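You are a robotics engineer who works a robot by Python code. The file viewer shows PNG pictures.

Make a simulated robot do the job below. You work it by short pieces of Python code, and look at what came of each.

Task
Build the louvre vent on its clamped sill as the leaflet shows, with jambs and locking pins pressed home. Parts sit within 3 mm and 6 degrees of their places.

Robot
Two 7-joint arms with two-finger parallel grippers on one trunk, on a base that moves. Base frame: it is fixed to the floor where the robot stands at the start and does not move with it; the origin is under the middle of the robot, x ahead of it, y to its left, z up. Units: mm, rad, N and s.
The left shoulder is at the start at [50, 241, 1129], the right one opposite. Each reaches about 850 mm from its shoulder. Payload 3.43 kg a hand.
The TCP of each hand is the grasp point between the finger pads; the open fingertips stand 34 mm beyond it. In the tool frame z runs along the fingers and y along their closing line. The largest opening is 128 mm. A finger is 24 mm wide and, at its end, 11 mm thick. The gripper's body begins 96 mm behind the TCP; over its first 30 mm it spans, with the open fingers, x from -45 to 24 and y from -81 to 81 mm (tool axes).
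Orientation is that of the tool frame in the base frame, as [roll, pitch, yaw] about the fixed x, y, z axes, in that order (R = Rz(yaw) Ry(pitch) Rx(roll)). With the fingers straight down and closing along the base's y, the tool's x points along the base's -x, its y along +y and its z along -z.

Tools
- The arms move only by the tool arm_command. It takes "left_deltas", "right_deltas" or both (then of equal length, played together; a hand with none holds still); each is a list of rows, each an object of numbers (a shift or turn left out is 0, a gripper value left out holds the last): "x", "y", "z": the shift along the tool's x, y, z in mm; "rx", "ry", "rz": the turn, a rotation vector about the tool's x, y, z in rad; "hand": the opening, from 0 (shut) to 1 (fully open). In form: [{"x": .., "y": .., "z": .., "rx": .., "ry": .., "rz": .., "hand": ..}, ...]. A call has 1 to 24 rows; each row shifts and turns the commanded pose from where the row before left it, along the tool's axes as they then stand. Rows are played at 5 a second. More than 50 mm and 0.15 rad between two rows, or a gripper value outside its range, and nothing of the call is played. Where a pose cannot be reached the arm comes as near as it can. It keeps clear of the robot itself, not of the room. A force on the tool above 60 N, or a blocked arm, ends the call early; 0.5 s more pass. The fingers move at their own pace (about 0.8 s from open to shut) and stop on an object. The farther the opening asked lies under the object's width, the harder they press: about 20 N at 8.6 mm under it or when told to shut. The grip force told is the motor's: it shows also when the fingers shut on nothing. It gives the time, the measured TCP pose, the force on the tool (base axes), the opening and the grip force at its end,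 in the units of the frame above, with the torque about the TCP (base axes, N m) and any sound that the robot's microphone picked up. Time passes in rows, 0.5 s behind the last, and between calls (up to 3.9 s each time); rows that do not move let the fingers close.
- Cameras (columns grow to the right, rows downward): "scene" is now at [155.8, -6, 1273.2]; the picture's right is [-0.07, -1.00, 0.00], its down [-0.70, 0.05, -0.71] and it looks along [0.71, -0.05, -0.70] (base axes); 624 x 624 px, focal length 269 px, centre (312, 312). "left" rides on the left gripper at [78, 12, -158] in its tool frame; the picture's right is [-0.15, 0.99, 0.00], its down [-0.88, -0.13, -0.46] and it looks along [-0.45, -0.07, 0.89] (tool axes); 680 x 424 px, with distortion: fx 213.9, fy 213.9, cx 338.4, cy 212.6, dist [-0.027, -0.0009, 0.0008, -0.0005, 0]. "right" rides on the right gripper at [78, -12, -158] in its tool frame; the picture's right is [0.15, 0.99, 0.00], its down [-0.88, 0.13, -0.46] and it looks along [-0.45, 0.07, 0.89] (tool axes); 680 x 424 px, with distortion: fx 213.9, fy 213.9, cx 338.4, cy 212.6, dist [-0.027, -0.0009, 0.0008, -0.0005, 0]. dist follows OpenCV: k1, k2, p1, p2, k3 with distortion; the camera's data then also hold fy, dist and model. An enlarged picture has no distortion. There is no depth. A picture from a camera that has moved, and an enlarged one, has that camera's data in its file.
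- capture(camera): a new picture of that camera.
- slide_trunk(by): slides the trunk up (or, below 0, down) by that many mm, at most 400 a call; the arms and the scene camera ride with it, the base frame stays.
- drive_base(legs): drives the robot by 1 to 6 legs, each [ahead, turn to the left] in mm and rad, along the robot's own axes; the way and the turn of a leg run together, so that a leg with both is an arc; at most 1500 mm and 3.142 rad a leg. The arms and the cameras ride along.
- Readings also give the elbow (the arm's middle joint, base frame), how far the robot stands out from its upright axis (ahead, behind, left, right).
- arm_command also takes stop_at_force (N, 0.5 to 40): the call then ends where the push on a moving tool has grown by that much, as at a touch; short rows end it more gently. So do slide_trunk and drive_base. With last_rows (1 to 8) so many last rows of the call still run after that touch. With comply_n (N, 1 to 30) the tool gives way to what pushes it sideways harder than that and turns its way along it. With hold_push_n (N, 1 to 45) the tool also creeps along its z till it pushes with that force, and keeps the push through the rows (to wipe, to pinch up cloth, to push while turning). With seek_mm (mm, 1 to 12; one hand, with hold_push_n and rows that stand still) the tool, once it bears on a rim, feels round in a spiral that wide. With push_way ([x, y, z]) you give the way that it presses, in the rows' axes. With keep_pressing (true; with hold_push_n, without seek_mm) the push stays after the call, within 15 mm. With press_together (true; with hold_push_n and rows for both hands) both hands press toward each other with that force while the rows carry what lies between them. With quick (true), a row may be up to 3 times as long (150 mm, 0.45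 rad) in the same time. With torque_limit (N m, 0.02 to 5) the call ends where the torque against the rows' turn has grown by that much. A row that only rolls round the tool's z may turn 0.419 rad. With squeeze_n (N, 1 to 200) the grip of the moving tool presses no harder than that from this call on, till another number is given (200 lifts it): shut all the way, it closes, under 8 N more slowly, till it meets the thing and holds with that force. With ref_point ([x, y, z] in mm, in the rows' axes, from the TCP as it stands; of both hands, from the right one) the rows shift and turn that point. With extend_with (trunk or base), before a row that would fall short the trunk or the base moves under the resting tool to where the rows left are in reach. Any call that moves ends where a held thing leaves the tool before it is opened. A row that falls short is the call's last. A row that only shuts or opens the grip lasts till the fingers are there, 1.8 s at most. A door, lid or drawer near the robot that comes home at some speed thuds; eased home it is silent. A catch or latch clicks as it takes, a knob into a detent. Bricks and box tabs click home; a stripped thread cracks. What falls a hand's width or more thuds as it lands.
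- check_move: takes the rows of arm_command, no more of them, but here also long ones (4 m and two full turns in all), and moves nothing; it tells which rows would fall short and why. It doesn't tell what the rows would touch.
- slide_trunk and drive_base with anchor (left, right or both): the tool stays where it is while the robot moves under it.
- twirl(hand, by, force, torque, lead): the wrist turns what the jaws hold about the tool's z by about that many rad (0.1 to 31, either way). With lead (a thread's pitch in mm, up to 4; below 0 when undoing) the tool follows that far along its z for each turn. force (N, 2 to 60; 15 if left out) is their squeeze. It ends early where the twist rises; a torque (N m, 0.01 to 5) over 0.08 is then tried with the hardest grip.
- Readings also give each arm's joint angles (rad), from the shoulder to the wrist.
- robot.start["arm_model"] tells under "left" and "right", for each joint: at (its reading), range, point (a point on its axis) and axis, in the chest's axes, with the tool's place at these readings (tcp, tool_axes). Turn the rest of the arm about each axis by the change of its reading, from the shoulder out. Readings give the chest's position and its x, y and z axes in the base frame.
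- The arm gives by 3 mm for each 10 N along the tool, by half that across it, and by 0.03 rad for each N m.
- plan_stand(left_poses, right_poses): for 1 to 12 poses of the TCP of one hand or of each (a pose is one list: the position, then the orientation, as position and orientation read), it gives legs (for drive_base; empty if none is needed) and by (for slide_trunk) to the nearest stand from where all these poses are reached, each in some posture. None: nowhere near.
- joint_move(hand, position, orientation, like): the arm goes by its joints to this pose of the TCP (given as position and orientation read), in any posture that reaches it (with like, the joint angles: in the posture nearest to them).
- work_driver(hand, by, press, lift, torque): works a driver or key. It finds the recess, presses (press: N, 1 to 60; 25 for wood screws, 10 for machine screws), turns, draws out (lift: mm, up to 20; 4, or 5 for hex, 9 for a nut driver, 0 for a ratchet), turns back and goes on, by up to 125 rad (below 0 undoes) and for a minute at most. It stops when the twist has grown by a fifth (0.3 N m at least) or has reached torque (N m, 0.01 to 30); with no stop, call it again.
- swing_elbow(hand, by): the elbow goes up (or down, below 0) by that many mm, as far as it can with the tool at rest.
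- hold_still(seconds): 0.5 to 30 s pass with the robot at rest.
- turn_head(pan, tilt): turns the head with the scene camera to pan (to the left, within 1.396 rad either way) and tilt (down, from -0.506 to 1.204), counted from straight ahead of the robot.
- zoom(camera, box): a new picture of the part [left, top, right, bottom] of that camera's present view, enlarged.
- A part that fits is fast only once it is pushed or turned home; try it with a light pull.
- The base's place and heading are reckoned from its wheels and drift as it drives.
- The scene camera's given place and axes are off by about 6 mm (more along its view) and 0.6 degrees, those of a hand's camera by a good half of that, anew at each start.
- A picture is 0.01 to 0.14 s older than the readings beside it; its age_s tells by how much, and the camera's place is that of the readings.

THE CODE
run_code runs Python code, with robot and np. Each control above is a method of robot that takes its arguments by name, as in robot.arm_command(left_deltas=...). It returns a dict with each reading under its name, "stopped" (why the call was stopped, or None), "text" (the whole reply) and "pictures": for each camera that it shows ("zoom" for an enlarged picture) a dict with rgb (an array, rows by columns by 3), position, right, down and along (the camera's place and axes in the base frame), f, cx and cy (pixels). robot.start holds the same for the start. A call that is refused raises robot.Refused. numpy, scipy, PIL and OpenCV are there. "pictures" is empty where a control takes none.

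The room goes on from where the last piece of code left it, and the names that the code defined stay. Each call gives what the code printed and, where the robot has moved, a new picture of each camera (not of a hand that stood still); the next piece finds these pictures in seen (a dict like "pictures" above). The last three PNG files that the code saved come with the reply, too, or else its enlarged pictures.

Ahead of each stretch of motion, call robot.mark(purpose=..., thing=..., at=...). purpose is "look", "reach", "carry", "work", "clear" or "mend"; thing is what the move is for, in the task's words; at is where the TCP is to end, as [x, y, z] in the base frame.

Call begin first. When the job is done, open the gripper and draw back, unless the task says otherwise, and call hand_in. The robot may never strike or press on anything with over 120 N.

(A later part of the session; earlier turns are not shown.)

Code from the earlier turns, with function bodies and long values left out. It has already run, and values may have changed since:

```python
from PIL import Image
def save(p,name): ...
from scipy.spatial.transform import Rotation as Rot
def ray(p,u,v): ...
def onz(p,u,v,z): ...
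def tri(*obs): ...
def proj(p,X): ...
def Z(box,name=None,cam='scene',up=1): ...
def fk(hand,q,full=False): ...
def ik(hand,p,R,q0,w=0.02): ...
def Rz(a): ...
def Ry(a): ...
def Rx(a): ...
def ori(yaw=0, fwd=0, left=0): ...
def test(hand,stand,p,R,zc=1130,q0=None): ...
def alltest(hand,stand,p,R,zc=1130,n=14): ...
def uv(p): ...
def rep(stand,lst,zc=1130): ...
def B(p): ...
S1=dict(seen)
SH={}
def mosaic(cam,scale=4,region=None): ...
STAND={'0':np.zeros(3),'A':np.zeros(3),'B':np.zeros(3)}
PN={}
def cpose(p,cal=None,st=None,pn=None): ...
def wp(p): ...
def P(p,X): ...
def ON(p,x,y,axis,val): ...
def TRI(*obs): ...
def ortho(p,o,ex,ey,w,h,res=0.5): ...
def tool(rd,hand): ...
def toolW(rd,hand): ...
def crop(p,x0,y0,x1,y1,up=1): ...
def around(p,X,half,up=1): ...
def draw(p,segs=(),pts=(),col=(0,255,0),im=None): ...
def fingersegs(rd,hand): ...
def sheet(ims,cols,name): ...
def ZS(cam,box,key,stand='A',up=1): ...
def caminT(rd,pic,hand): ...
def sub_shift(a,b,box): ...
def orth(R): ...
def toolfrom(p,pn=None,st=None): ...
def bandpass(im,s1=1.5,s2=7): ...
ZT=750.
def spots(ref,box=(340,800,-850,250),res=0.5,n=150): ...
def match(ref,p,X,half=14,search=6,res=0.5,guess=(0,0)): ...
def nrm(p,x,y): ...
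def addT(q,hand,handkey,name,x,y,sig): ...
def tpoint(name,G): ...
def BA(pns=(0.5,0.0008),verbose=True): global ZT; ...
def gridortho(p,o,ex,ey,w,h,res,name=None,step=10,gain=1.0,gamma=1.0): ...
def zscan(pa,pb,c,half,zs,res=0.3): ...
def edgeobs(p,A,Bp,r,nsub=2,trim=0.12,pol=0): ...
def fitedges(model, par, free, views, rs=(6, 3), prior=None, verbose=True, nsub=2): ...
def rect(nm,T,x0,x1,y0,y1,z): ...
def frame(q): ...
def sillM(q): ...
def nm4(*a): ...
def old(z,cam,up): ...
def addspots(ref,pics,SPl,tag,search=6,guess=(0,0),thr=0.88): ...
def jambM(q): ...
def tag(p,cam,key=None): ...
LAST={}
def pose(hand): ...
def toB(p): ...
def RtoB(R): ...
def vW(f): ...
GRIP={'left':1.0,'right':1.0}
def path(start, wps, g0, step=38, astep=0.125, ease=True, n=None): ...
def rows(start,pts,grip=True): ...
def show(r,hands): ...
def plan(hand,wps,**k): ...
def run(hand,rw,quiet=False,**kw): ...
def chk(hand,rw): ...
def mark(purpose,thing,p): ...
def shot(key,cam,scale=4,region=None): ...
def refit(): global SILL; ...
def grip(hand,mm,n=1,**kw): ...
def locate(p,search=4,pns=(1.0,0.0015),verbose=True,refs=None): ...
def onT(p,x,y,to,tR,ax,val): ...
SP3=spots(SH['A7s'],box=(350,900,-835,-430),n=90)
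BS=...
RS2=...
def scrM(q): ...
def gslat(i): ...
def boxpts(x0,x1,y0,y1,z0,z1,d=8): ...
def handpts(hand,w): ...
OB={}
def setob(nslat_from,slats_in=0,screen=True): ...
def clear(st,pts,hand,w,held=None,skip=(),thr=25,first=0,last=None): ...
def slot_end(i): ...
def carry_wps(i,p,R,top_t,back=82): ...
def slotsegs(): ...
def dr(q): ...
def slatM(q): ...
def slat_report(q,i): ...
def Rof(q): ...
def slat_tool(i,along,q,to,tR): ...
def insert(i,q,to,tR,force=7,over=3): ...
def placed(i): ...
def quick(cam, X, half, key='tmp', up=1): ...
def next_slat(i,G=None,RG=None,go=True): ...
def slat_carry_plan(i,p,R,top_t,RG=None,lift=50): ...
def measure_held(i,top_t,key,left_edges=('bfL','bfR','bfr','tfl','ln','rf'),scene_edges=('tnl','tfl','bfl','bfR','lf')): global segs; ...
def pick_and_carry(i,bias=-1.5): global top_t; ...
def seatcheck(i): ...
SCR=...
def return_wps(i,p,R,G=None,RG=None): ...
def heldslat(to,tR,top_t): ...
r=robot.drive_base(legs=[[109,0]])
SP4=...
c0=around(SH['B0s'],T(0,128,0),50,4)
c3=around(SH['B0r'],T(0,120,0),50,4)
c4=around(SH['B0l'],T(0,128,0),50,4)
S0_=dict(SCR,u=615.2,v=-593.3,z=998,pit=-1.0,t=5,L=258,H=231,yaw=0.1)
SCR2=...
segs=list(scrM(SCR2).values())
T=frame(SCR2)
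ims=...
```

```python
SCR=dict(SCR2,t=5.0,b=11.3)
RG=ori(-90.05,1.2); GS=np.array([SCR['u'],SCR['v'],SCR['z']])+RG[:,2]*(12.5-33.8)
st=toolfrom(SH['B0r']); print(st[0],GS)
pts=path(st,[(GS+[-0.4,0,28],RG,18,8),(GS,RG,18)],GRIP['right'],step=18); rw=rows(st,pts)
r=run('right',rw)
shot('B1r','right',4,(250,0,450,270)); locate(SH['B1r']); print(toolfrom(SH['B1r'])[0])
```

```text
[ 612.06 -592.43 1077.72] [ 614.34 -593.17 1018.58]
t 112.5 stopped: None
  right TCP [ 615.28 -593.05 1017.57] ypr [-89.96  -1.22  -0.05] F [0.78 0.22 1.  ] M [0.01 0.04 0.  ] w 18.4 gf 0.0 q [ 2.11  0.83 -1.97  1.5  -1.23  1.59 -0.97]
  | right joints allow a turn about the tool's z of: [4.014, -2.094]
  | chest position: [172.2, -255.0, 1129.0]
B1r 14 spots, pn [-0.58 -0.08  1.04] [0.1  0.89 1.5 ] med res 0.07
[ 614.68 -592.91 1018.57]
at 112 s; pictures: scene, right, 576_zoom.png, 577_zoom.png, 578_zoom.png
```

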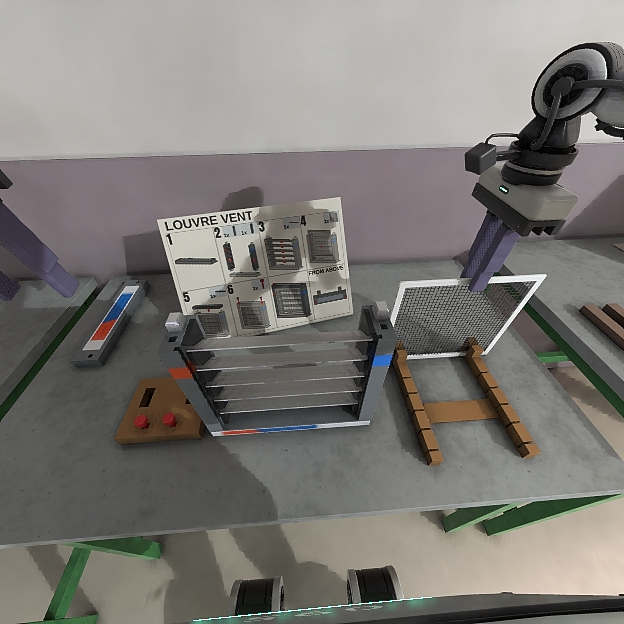

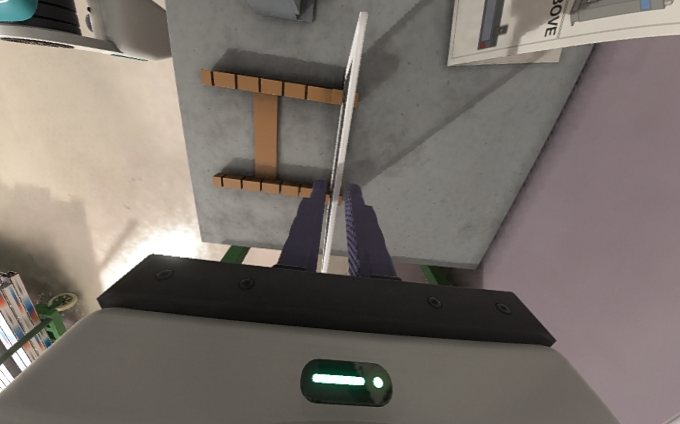

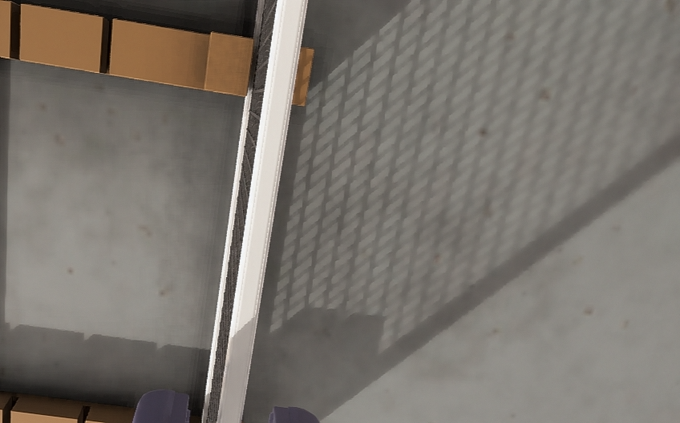

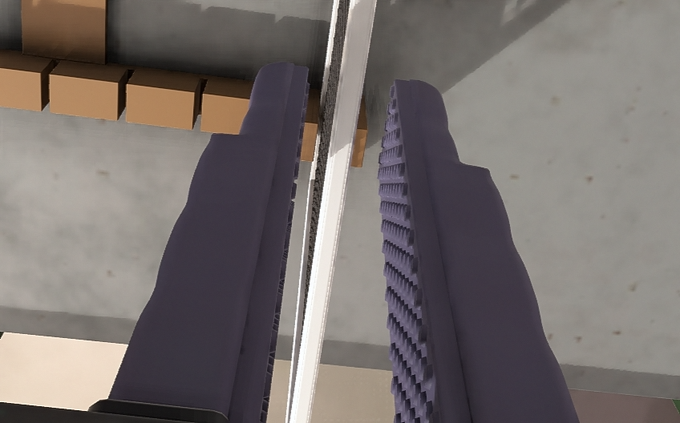

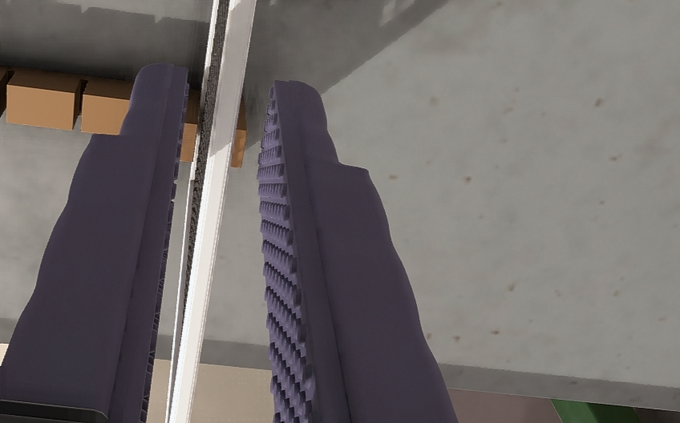

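```python
r=grip('right',0)
mark('carry','screen',[481.5,-263.85,1040])
r=robot.slide_trunk(by=92); LAST['r']=r; show(r,['right','left']); print(r['trunk travel left (down, up)'])
shot('B2s','scene',4,(140,250,600,530)); shot('B2r','right',3,(110,0,560,290)); shot('B2l','left',3,(0,60,420,300))
for k in ('B2s','B2r','B2l'): locate(SH[k])
to,tR=toolfrom(SH['B2r']); t1,R1=toolfrom(SH['B1r'])
S1_=dict(SCR); S1_.update(u=SCR['u']+to[0]-t1[0],v=SCR['v']+to[1]-t1[1],z=SCR['z']+to[2]-t1[2])
segs=list(scrM(S1_).values()); T=frame(S1_)
def scrsheet(k,segs,T):
    ims=[draw(around(SH[k+'s'],T(0,y,z),50,4),segs) for y,z in ((128,0),(128,-230),(-128,-230))]+[draw(around(SH[k+'r'],T(0,120,0),50,4),segs)]+[draw(around(SH[k+'l'],T(0,128,z),50,4),segs) for z in (0,-230)]
    sheet(ims,3,'z1.png')
scrsheet('B2',segs,T)
```

```text
t 113.2 stopped: None
  right TCP [ 615.37 -593.05 1017.55] ypr [-89.98  -1.23  -0.04] F [ 0.58 -0.15  1.  ] M [ 0.01 -0.02 -0.02] w 4.4 gf 20.0 q [ 2.1   0.83 -1.97  1.5  -1.23  1.59 -0.97]
  | right joints allow a turn about the tool's z of: [4.014, -2.094]
  | chest position: [172.2, -255.0, 1129.0]
t 114.9 stopped: None
  right TCP [ 616.35 -593.86 1110.34] ypr [-89.94  -1.07  -0.07] F [ 0.29  0.75 -0.8 ] M [-0.01  0.03  0.04] w 4.4 gf 20.0 q [ 2.12  0.82 -2.    1.5  -1.22  1.58 -0.98]
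  left TCP [ 547.88   39.13 1186.37] ypr [  0.09 -10.15  -0.17] F [0.66 0.56 0.  ] M [ 0.02 -0.01 -0.01] w 64.2 gf 0.0 q [ 1.98  1.1  -1.44  1.8  -1.38  1.87 -2.41]
  | chest position: [173.6, -255.0, 1221.4]
[-393.0, 8.0]
B2s 130 spots, pn [-0.1   0.11  0.11] [-0.    0.01  0.14] med res 0.06
B2r 47 spots, pn [-1.32 -0.22 -0.59] [1.45 0.42 0.66] med res 0.12
B2l 65 spots, pn [-0.42  0.9  -0.86] [ 0.81 -0.2  -0.8 ] med res 0.08
at 115 s; pictures: scene, right, left, z1.png
```

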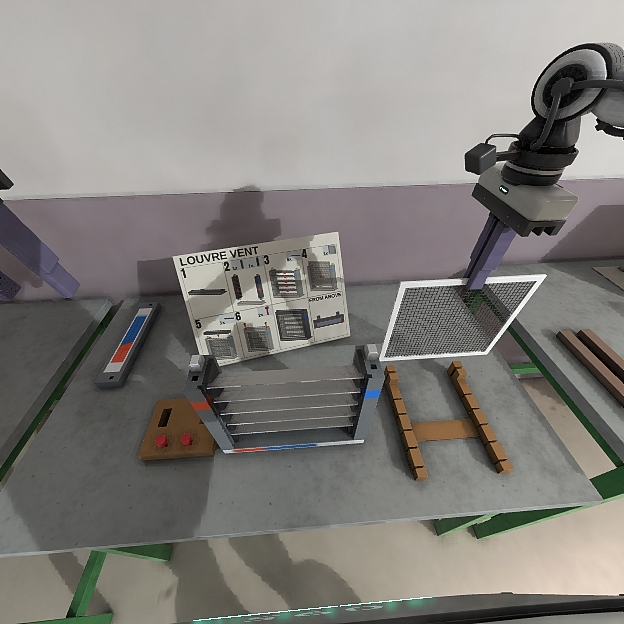

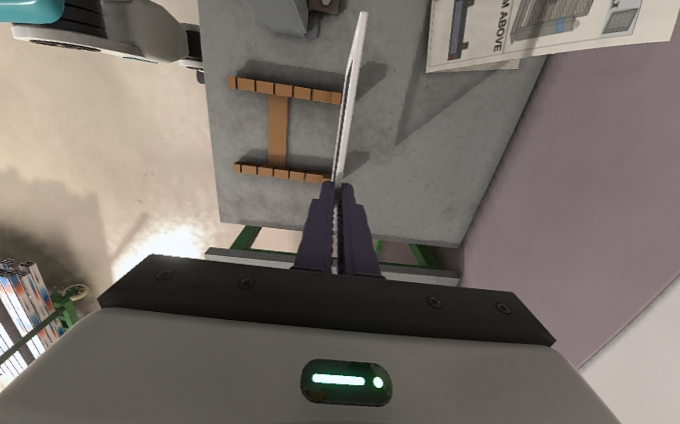

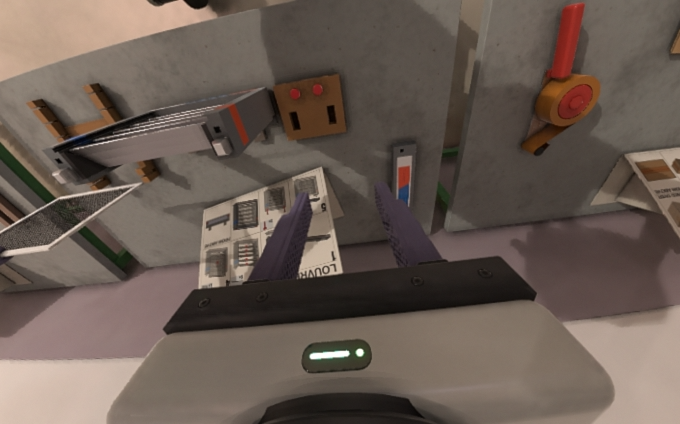

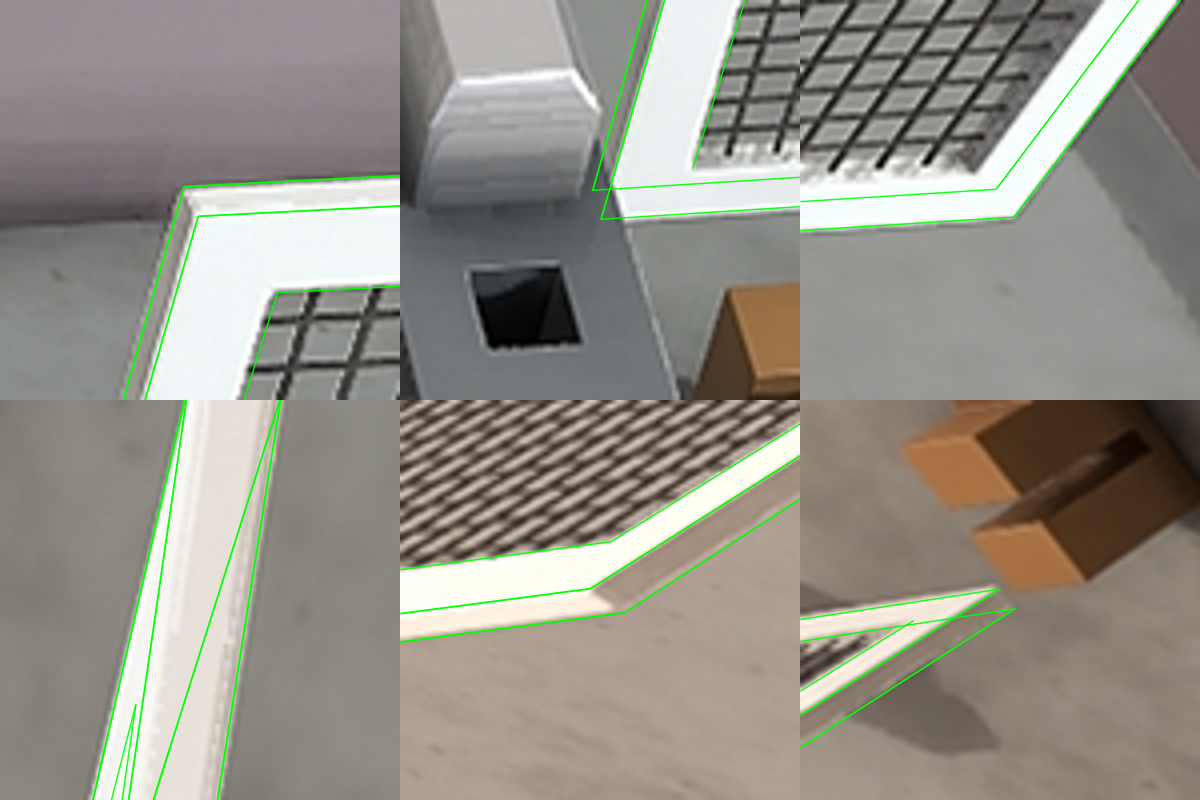

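```python
S1_=fitedges(scrM,S1_,['u','v','z','yaw','pit','rol'],[(SH['B2s'],['tfl','lnu','lnm','rnu','rnm','rnw','bnm']),(SH['B2r'],['tfl','lnu']),(SH['B2l'],['tfl','lnu','lnm','lnw','bnm'])],rs=(2,1.5),prior=dict(yaw=1,pit=2,rol=1))
GU,GV=481.5,-263.85
def scr_tool(gap,q,to,tR,du=0,dv=0):
    ot=np.array([GU+du,GV+dv,1017.8+gap+q['H']]); D=Rof(q).T
    return ot+D@(to-np.array([q['u'],q['v'],q['z']])),D@tR
hov,Rh=scr_tool(6,S1_,to,tR); print(hov)
so_t=tR.T@(np.array([S1_['u'],S1_['v'],S1_['z']])-to); sR_t=tR.T@Rof(S1_)
wps=[(np.array([535,-590,1270.]),Rh,None,70),(np.array([486,-520,1304.]),Rh,None,50),(hov+[0,0,20],Rh,None,22),(hov,Rh)]
pts=path((to,tR),wps,0,step=30); setob(5,screen=False); OB['slats']=(486,535,-389,-139,786,1008)
clear((to,tR),pts,'right',5,boxpts(-2.5,2.5,-129,129,-230.5,0,6)@sR_t.T+so_t); rw=rows((to,tR),pts,False); chk('right',rw); print(np.array([a[0] for a in pts]).T.round())
```

```text
u 615.34±0.12, v -593.31±0.18, z 1087.99±0.20, yaw -0.01±0.03, pit -1.08±0.04, rol -0.05±0.09 | n 28 med 0.05
   out: []
[ 481.62 -264.06 1275.91]
clear: {'held/red': (5.8, 19), 'held/blue': (5.8, 19), 'held/bluet': (6.4, 8), 'held/slats': (15.9, 19)}
20 rows: every row is in reach
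[[ 611.  601.  588.  575.  561.  547.  531.  515.  500.  490.  486.  485.  484.  484.  483.  483.  482.  482.  482.  482.]
 [-593. -593. -592. -592. -591. -587. -578. -561. -538. -511. -482. -453. -423. -394. -364. -335. -306. -276. -265. -264.]
 [1118. 1138. 1165. 1191. 1217. 1243. 1266. 1283. 1294. 1300. 1303. 1302. 1301. 1300. 1299. 1298. 1297. 1295. 1283. 1276.]]
at 115 s; pictures: scene
```

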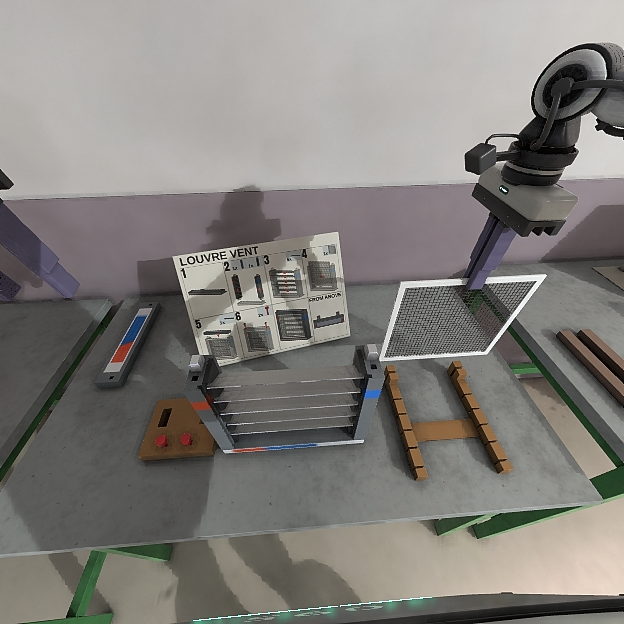

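```python
wps=[(np.array([505,-596,1295.]),Rh,None,60),(np.array([481,-500,1308.]),Rh,None,50),(hov+[0,0,22],Rh,None,22),(hov,Rh)]
pts=path((to,tR),wps,0,step=31)
clear((to,tR),pts,'right',5,boxpts(-2.5,2.5,-129,129,-230.5,0,6)@sR_t.T+so_t); rw=rows((to,tR),pts,False); chk('right',rw)
r=run('right',rw)
def screen_look(k):
    shot(k+'s','scene',5,(130,130,440,420)); shot(k+'r','right',4,(220,0,470,250)); shot(k+'l','left',4,(0,60,330,320))
    for c in 'srl': locate(SH[k+c])
    to,tR=toolfrom(SH[k+'r']); o=to+tR@so_t; y,pit,rol=Rot.from_matrix(tR@sR_t).as_euler('ZYX',degrees=True)
    return dict(SCR,u=o[0],v=o[1],z=o[2],yaw=y,pit=pit,rol=rol),to,tR
S2_,to,tR=screen_look('B3'); print({k:round(float(v),2) for k,v in S2_.items()})
def gsegs():
    S=[]
    for v0,v1 in ((-139.1,-133.0),(-388.7,-394.7)):
        c=[(478.1,v0),(478.1,v1),(484.9,v1),(484.9,v0)]; c=[np.array([a,b,1017.8]) for a,b in c]; S+=list(zip(c[:-1],c[1:]))
    return S+[jambM(q)[k] for q in (RS2,BS) for k in nm4('h')]
def cornersheet(k,q):
    segs=[s for n,s in scrM(q).items() if n in('ln','lf','rn','rf','bn','bf','tn','tf')]; ims=[]
    for c,v in (('s',-135),('s',-393),('r',-135),('l',-135),('l',-393)):
        z=around(SH[k+c],(481.5,v,1022),50,4); ims.append(draw(z,gsegs(),col=(255,0,255),im=draw(z,segs)))
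    sheet(ims,3,'z1.png')
cornersheet('B3',S2_)
```

```text
clear: {'held/red': (5.8, 19), 'held/blue': (5.8, 19), 'held/bluet': (19.7, 9), 'held/slats': (15.9, 19)}
20 rows: every row is in reach
t 119.3 stopped: None
  right TCP [ 483.15 -264.57 1276.13] ypr [-90.07  -0.14   0.29] F [ 0.7  -0.49 -1.1 ] M [-0.04  0.    0.02] w 4.4 gf 19.7 q [ 2.46  0.07 -1.8   1.29 -0.68  1.69 -0.4 ]
  | right joints allow a turn about the tool's z of: [3.84, -2.793]
  | chest position: [173.4, -255.0, 1221.7]
B3s 7 spots, pn [-0.03 -0.06  0.1 ] [0.16 0.07 0.29] med res 0.08
B3r 41 spots, pn [-0.4   0.19  0.09] [-0.1  0.9  2.3] med res 0.07
B3l 46 spots, pn [-0.54 -1.43 -0.06] [ 0.55  0.14 -0.19] med res 0.11
{'u': 482.77, 'v': -263.95, 'z': 1254.56, 'yaw': -0.04, 'pit': -0.09, 'rol': 0.23, 't': 5.0, 'L': 257.9, 'H': 230.47, 'b': 11.3}
at 119 s; pictures: scene, right, z1.png
```

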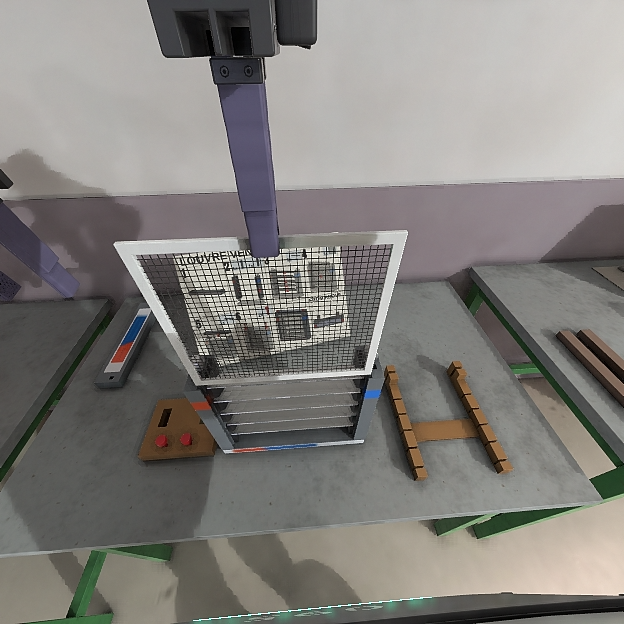

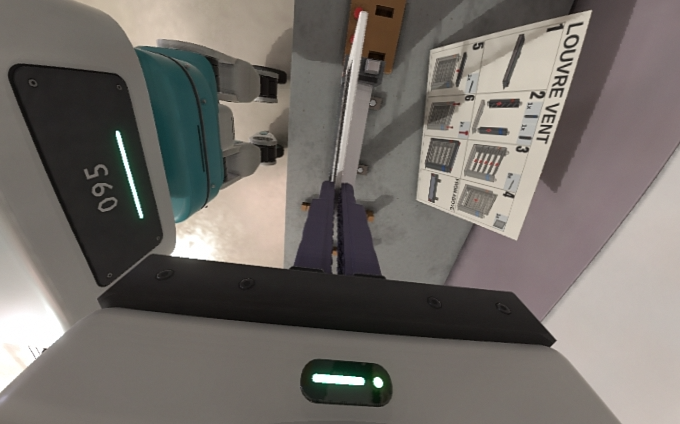

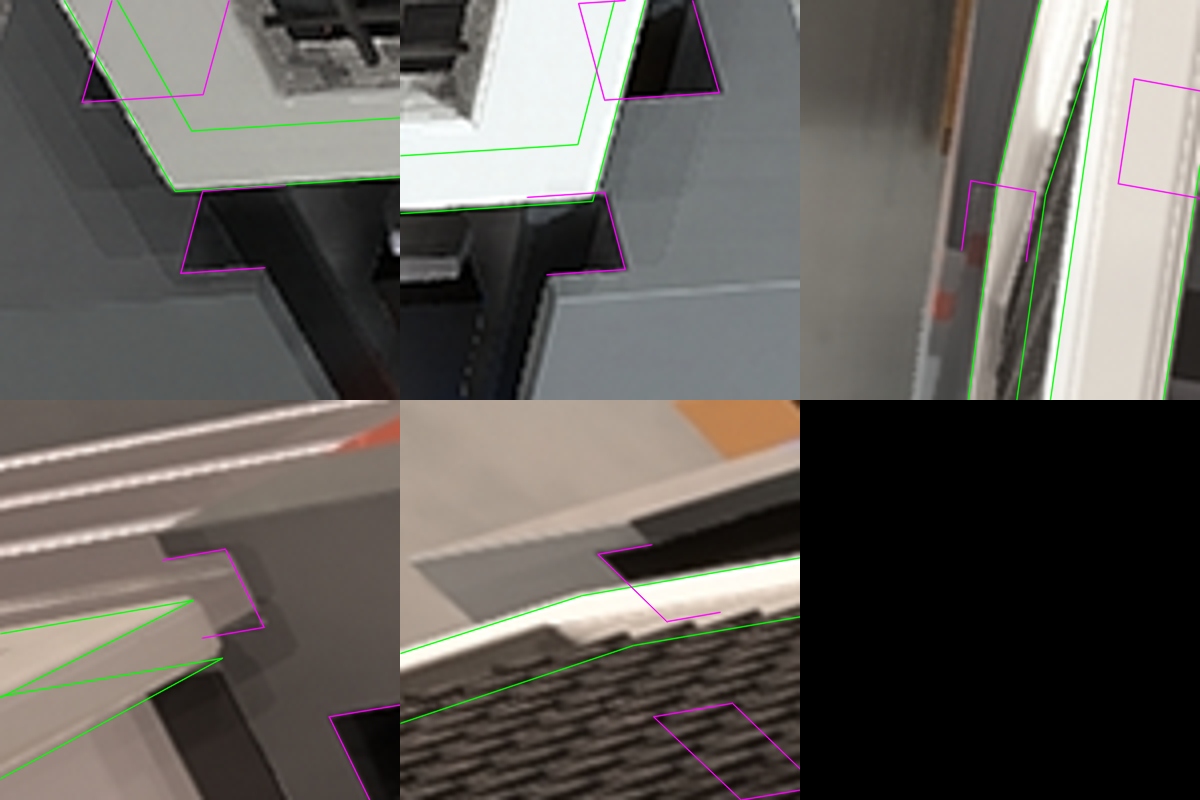

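```python
def screen_fit(k,q):
    q=fitedges(scrM,q,['u','v','z','yaw','pit','rol'],[(SH[k+'s'],['tfl','lnu','lnm','lnw','rnu','rnm','rnw','bn','bnm']),(SH[k+'r'],['tfl','bnm','lnw']),(SH[k+'l'],['lfw','lfm','bn','bnm','rnw'])],rs=(2,1.5),prior=dict(yaw=1,pit=1,rol=1))
    T=frame(q)
    for nm,y in (('L',q['L']/2),('R',-q['L']/2)): print(nm,'bottom corner vs groove',T(0,y,-q['H'])-[GU,GV+y,1017.8])
    return q
S3_=screen_fit('B3',S2_); cornersheet('B3',S3_)
def holeM(q):
    M={}
    for nm,j in (('R',RS2),('B',BS)):
        for k,(a,b) in jambM(j).items(): M[nm+k]=(a+[q['du'],q['dv'],0],b+[q['du'],q['dv'],0])
    for nm,(a,b) in zip(['g%d'%i for i in range(6)],gsegs()[:6]): M[nm]=(a+[q['du'],q['dv'],0],b+[q['du'],q['dv'],0])
    return M
for c,e in (('s',['g0','g1','g3','g4']),('l',['Rhn','Rhf','Rhl','Rhr','g0','g1','g3'])): fitedges(holeM,dict(du=0,dv=0),['du','dv'],[(SH['B3'+c],e)],rs=(2,1.5),nsub=1)
```

```text
u 482.12±0.14, v -263.86±0.17, z 1255.14±0.19, yaw -0.05±0.04, pit -0.20±0.04, rol 0.21±0.07 | n 31 med 0.07
   out: []
L bottom corner vs groove [1.54 0.85 7.36]
R bottom corner vs groove [1.31 0.85 6.4 ]
du 0.08±0.20, dv -0.05±0.21 | n 4 med 0.13
   out: []
du 0.02±0.11, dv 0.13±0.16 | n 7 med 0.05
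   out: []
at 119 s; pictures: z1.png
```

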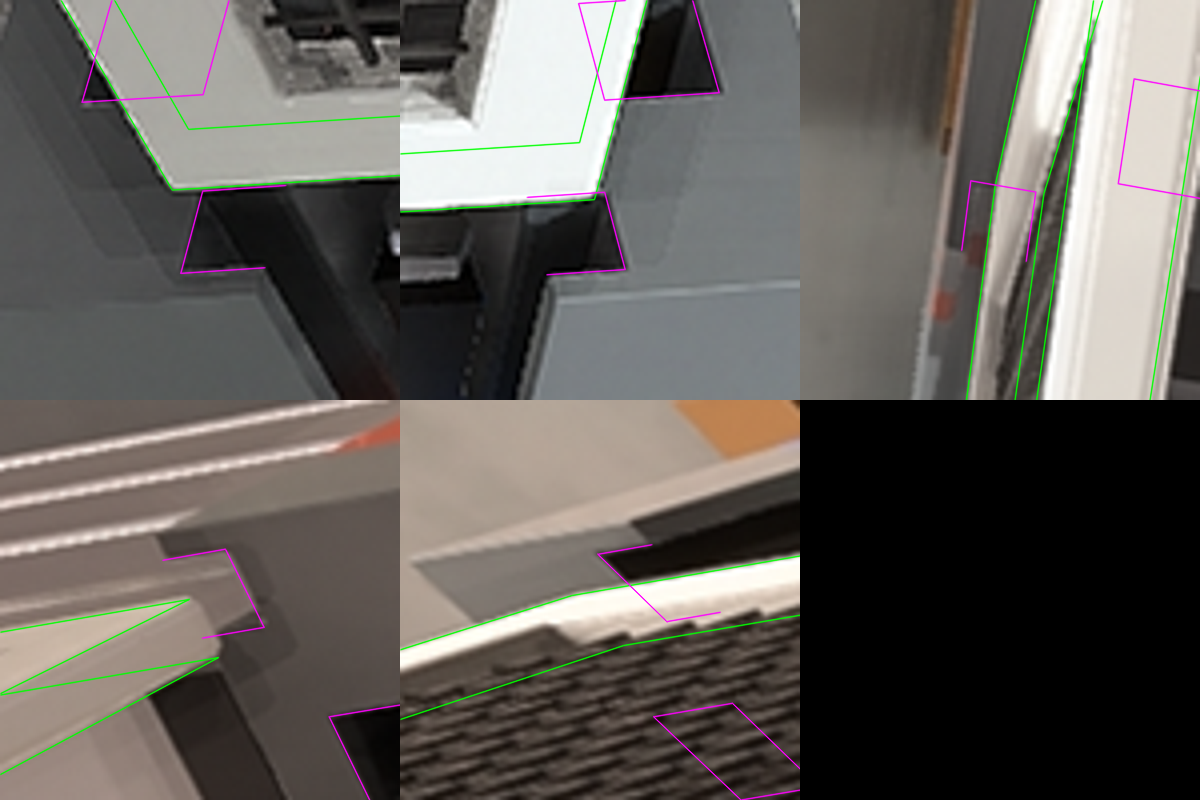

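```python
c=np.array([-1.4,-0.8,0]); pts=[(to+c+[0,0,-z],tR,0) for z in (1.5,3.5,6,9,13,18,23)]
p0=pose('right')[0]
r=run('right',rows((to,tR),pts,False),stop_at_force=3.5); print(pose('right')[0]-p0)
S4_,to,tR=screen_look('B4'); S4_=screen_fit('B4',S4_); cornersheet('B4',S4_)
```

```text
t 121.0 stopped: None
  right TCP [ 479.9  -262.85 1252.24] ypr [-90.03  -0.03   0.19] F [-0.29  0.07 -0.8 ] M [ 0.03  0.02 -0.01] w 4.4 gf 19.8 q [ 2.44  0.08 -1.81  1.37 -0.7   1.63 -0.37]
  | right joints allow a turn about the tool's z of: [3.316, -2.793]
  | chest position: [173.4, -255.0, 1221.7]
[ -3.25   1.73 -23.89]
B4s 7 spots, pn [-0.09 -0.09  0.15] [0.09 0.08 0.34] med res 0.06
B4r 36 spots, pn [ 1.1  -0.87  0.7 ] [ 0.21 -0.79  1.66] med res 0.07
B4l 48 spots, pn [-0.5  -1.37 -0.02] [ 0.53  0.1  -0.2 ] med res 0.10
u 480.13±0.16, v -263.82±0.17, z 1231.93±0.17, yaw -0.05±0.04, pit -0.20±0.05, rol 0.13±0.07 | n 33 med 0.09
   out: []
L bottom corner vs groove [ -0.45   0.57 -16.04]
R bottom corner vs groove [ -0.67   0.57 -16.64]
at 121 s; pictures: scene, right, z1.png
```

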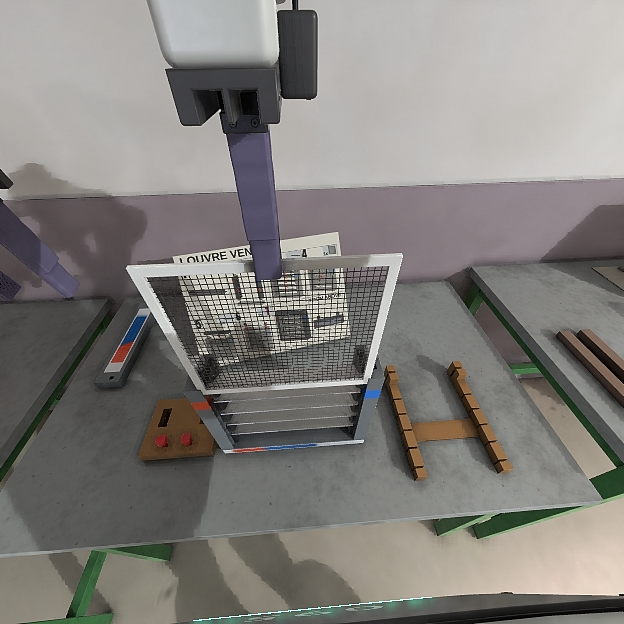

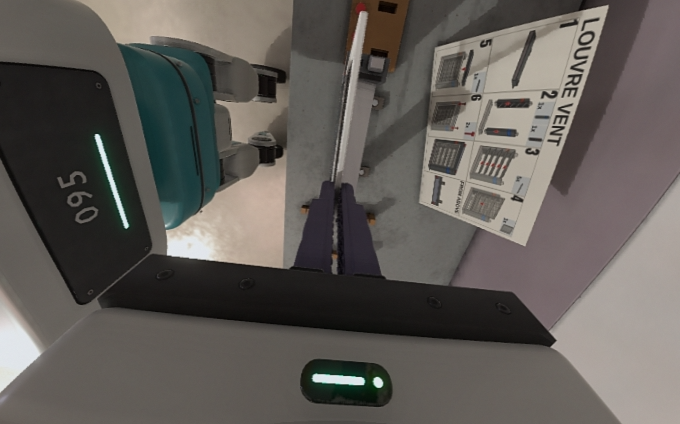

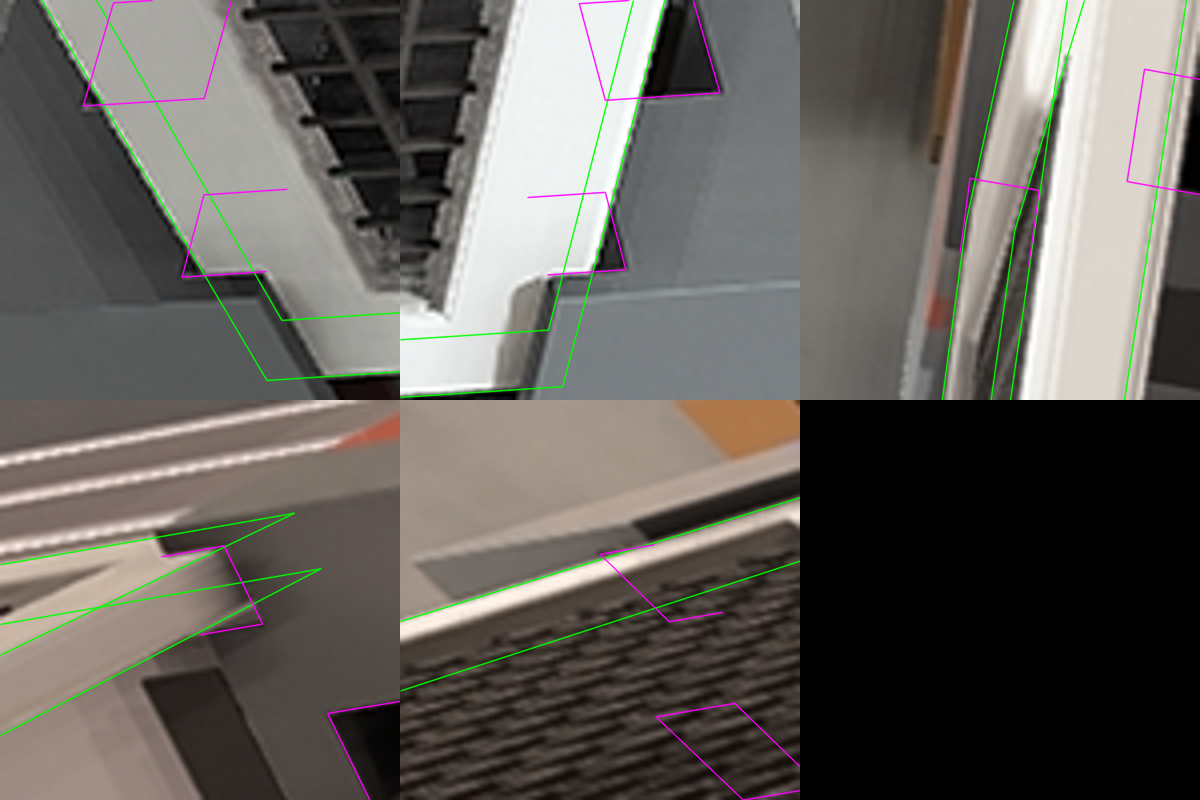

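```python
dz=S4_['z']-1021.3; c=np.array([1.2,-0.2,0])
pts=path((to,tR),[(to+c+[0,0,-40],tR),(to+c+[0,0,-dz+16],tR)],0,step=14)
r=run('right',rows((to,tR),pts,False))
if not r['stopped'] and np.linalg.norm(r['right_force'])<8:
    p,R=pose('right'); rest=p[2]-(to[2]-dz)+0.6; print(rest)
    r=run('right',plan('right',[(p-[0,0,rest],None)],step=4.5,ease=False),stop_at_force=4)
```

```text
t 124.5 stopped: None
  right TCP [ 482.22 -264.31 1056.84] ypr [-89.99  -0.05   0.2 ] F [ 0.17  0.27 -0.7 ] M [-0.03  0.02  0.02] w 4.4 gf 19.9 q [ 2.22  0.07 -2.02  1.73 -0.93  1.16 -0.2 ]
  | right joints allow a turn about the tool's z of: [2.793, -2.967]
  | chest position: [171.2, -255.5, 1222.7]
15.122982298808301
t 125.7 stopped: None
  right TCP [ 482.17 -264.7  1042.72] ypr [-90.    -0.02   0.29] F [-0.7  -0.34 -1.5 ] M [ 0.03 -0.02 -0.02] w 4.4 gf 20.1 q [ 2.2   0.06 -2.04  1.74 -0.96  1.12 -0.19]
  | right joints allow a turn about the tool's z of: [2.793, -2.967]
  | chest position: [171.2, -255.5, 1222.7]
at 126 s; pictures: scene, right
```

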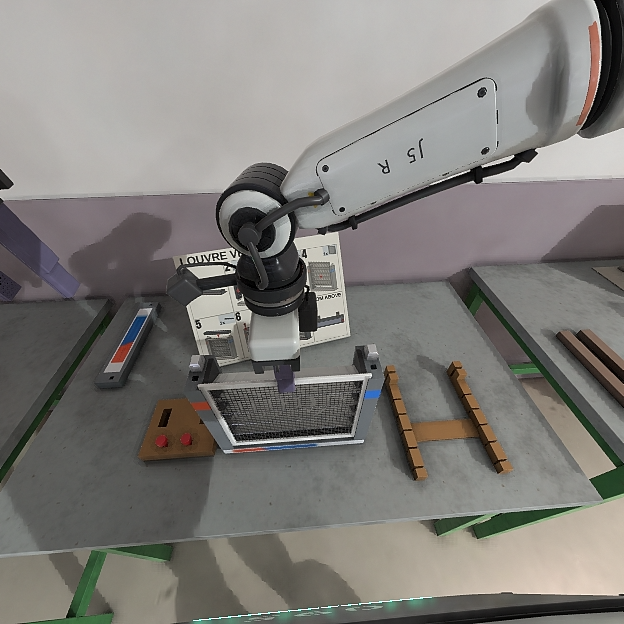

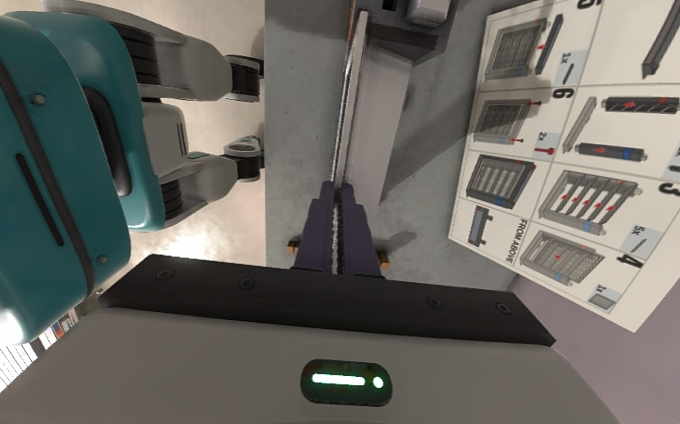

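```python
mark('clear','screen',[520,-600,1170])
r=grip('right',18,n=2)
shot('B5s','scene',6,(180,350,390,460)); shot('B5l','left',5,(30,90,300,220)); PN['B5s']=PN['B2s'].copy(); locate(SH['B5l'])
S5_=dict(SCR,u=481.5,v=-263.9,z=1016.4,yaw=0,pit=0,rol=0)
segs=[s for n,s in scrM(S5_).items() if n in('bn','tn','tf','it')]
a=draw(around(SH['B5s'],(481,-264,915),(580,280),1.1),segs); b=draw(around(SH['B5l'],(481,-264,980),(480,200),1.3),segs)
Image.fromarray(a).save('z1.png'); Image.fromarray(b).save('z2.png')
```

```text
t 126.7 stopped: None
  right TCP [ 482.12 -264.67 1042.82] ypr [-89.98  -0.03   0.29] F [ 1.04  0.05 -0.2 ] M [ 0.03 -0.02 -0.03] w 18.4 gf 0.0 q [ 2.2   0.06 -2.04  1.74 -0.96  1.12 -0.19]
  | right joints allow a turn about the tool's z of: [2.793, -2.967]
  | chest position: [171.1, -255.6, 1222.7]
B5l only 4 spots
at 127 s; pictures: scene, right, z1.png, z2.png
```

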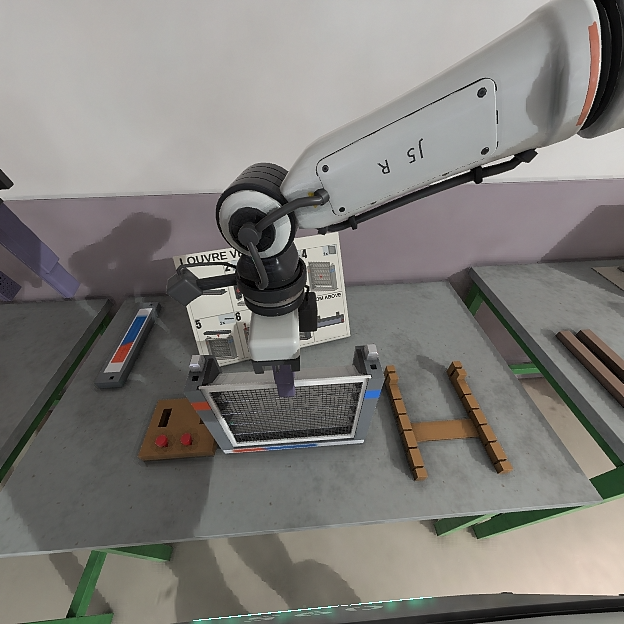

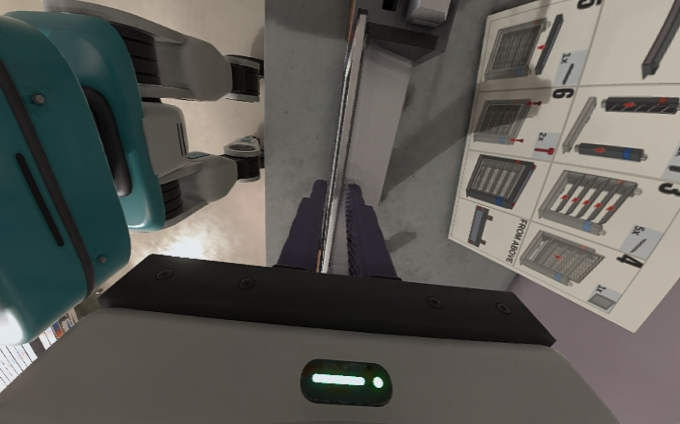

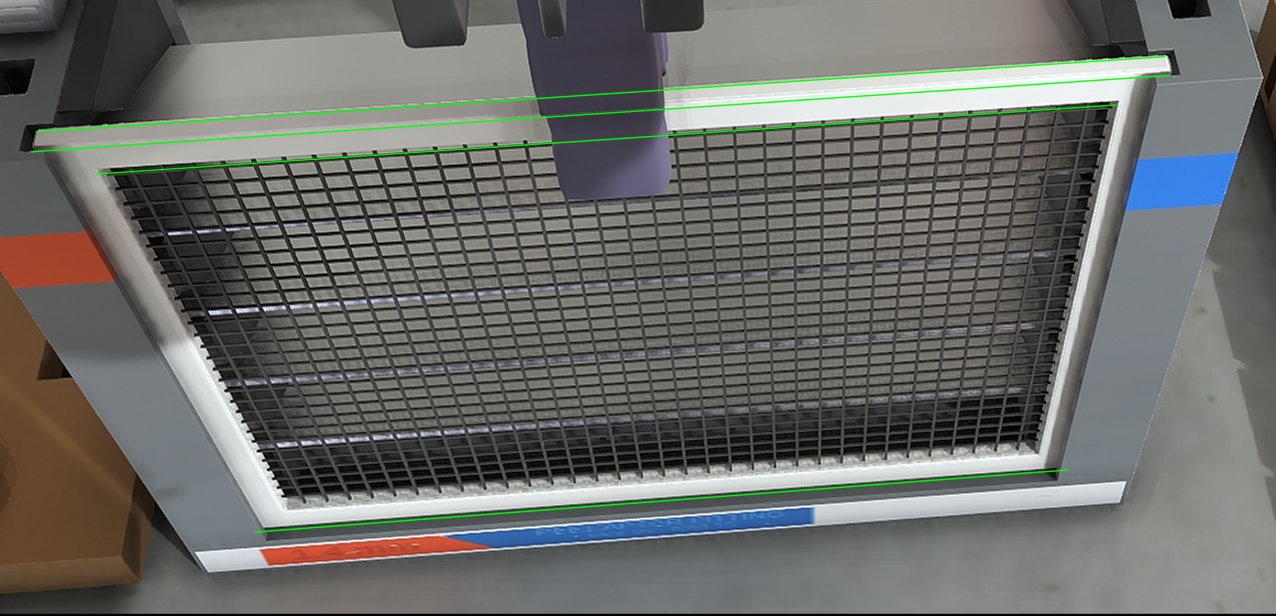

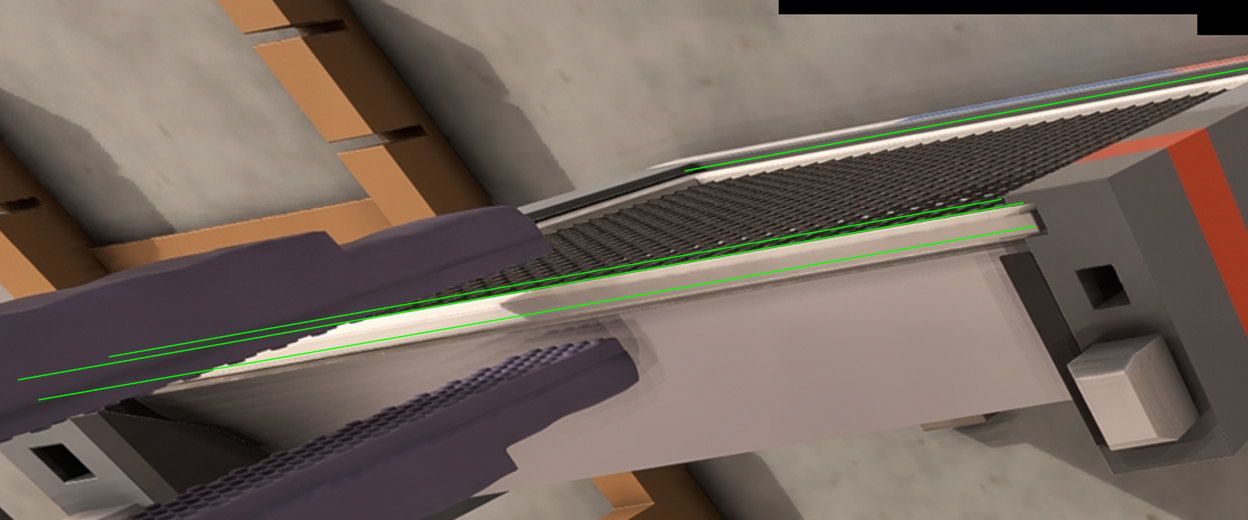

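```python
b1=tag(seen['scene'],'scene'); b0=dict(tag(S1['scene'],'scene'),stand='A')
print('leaflet TL',TRI((b1,173,257),(b0,172,199)),'back foot',ON(SH['B0l'],*P(SH['B0l'],[800,0,ZT])[0],2,ZT))
gridortho(SH['B2l'],(900,120,ZT),(0,-1,0),(-1,0,0),250,250,0.4,'z2.png',step=20)
def headM(q):
    T=frame(q); L,W,H=q['L']/2,q['W']/2,q['H']    # x: depth (front = -x), y: length, origin top centre
    M=rect('t',T,-W,W,-L,L,0); M.update(rect('b',T,-W,W,-L,L,-H))
    for a,x in (('n',-W),('f',W)):
        for b,z in (('t',0),('b',-H)):
            M[b+a+'L']=(T(x,40,z),T(x,L,z)); M[b+a+'R']=(T(x,-L,z),T(x,-40,z))
        for b,y in (('l',L),('r',-L)): M['v'+a+b]=(T(x,y,0),T(x,y,-H))
    for nm,s in (('L',1),('R',-1)): M.update(rect('h'+nm,T,q['hx']-4.5,q['hx']+4.5,s*q['d']/2-4.5,s*q['d']/2+4.5,0))
    M.update(rect('lab',T,-20,20,-120,120,0.1))
    for a,x in (('n',-20),('f',20)): M['lab'+a+'L']=(T(x,60,.1),T(x,120,.1)); M['lab'+a+'R']=(T(x,-120,.1),T(x,-60,.1))
    return M
HD=dict(u=806.5,v=202,z=785.7,yaw=90,pit=0,rol=0,L=299,W=60,H=25,hx=-8,d=274)
HD=fitedges(headM,HD,['u','v','z','yaw','L','W','H','hx','d'],[(SH['B0s'],['tf','tl','tr','bn','bl']+nm4('hL','hR','lab')),(SH['B2l'],['tf','tl','tr']+nm4('hL')+['labl','labf','labnL']),(SH['A4l'],['tfL','tl','bl','bnL']+nm4('hL')+['labl','labfL','labnL'])],rs=(3,2),prior=dict(yaw=1,L=.5,W=.5,H=.5,d=.3))
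segs=list(headM(HD).values())
sheet([draw(around(SH['B0s'],(806,202,786),200,2.2),segs),draw(around(SH['B2l'],(780,202,786),(120,200),2.2),segs)],2,'z1.png')
```

```text
leaflet TL (array([ 828.97,   -0.18, 1028.12]), [0.3, 0.3]) back foot [800.     0.   760.48]
u 807.49±0.15, v 202.41±0.12, z 785.37±0.15, yaw 89.97±0.04, L 299.30±0.24, W 60.23±0.22, H 24.48±0.24, hx -7.95±0.10, d 274.53±0.19 | n 74 med 0.13
   out: [('B0s', 'bn', 1.5)]
at 127 s; pictures: z2.png, z1.png
```

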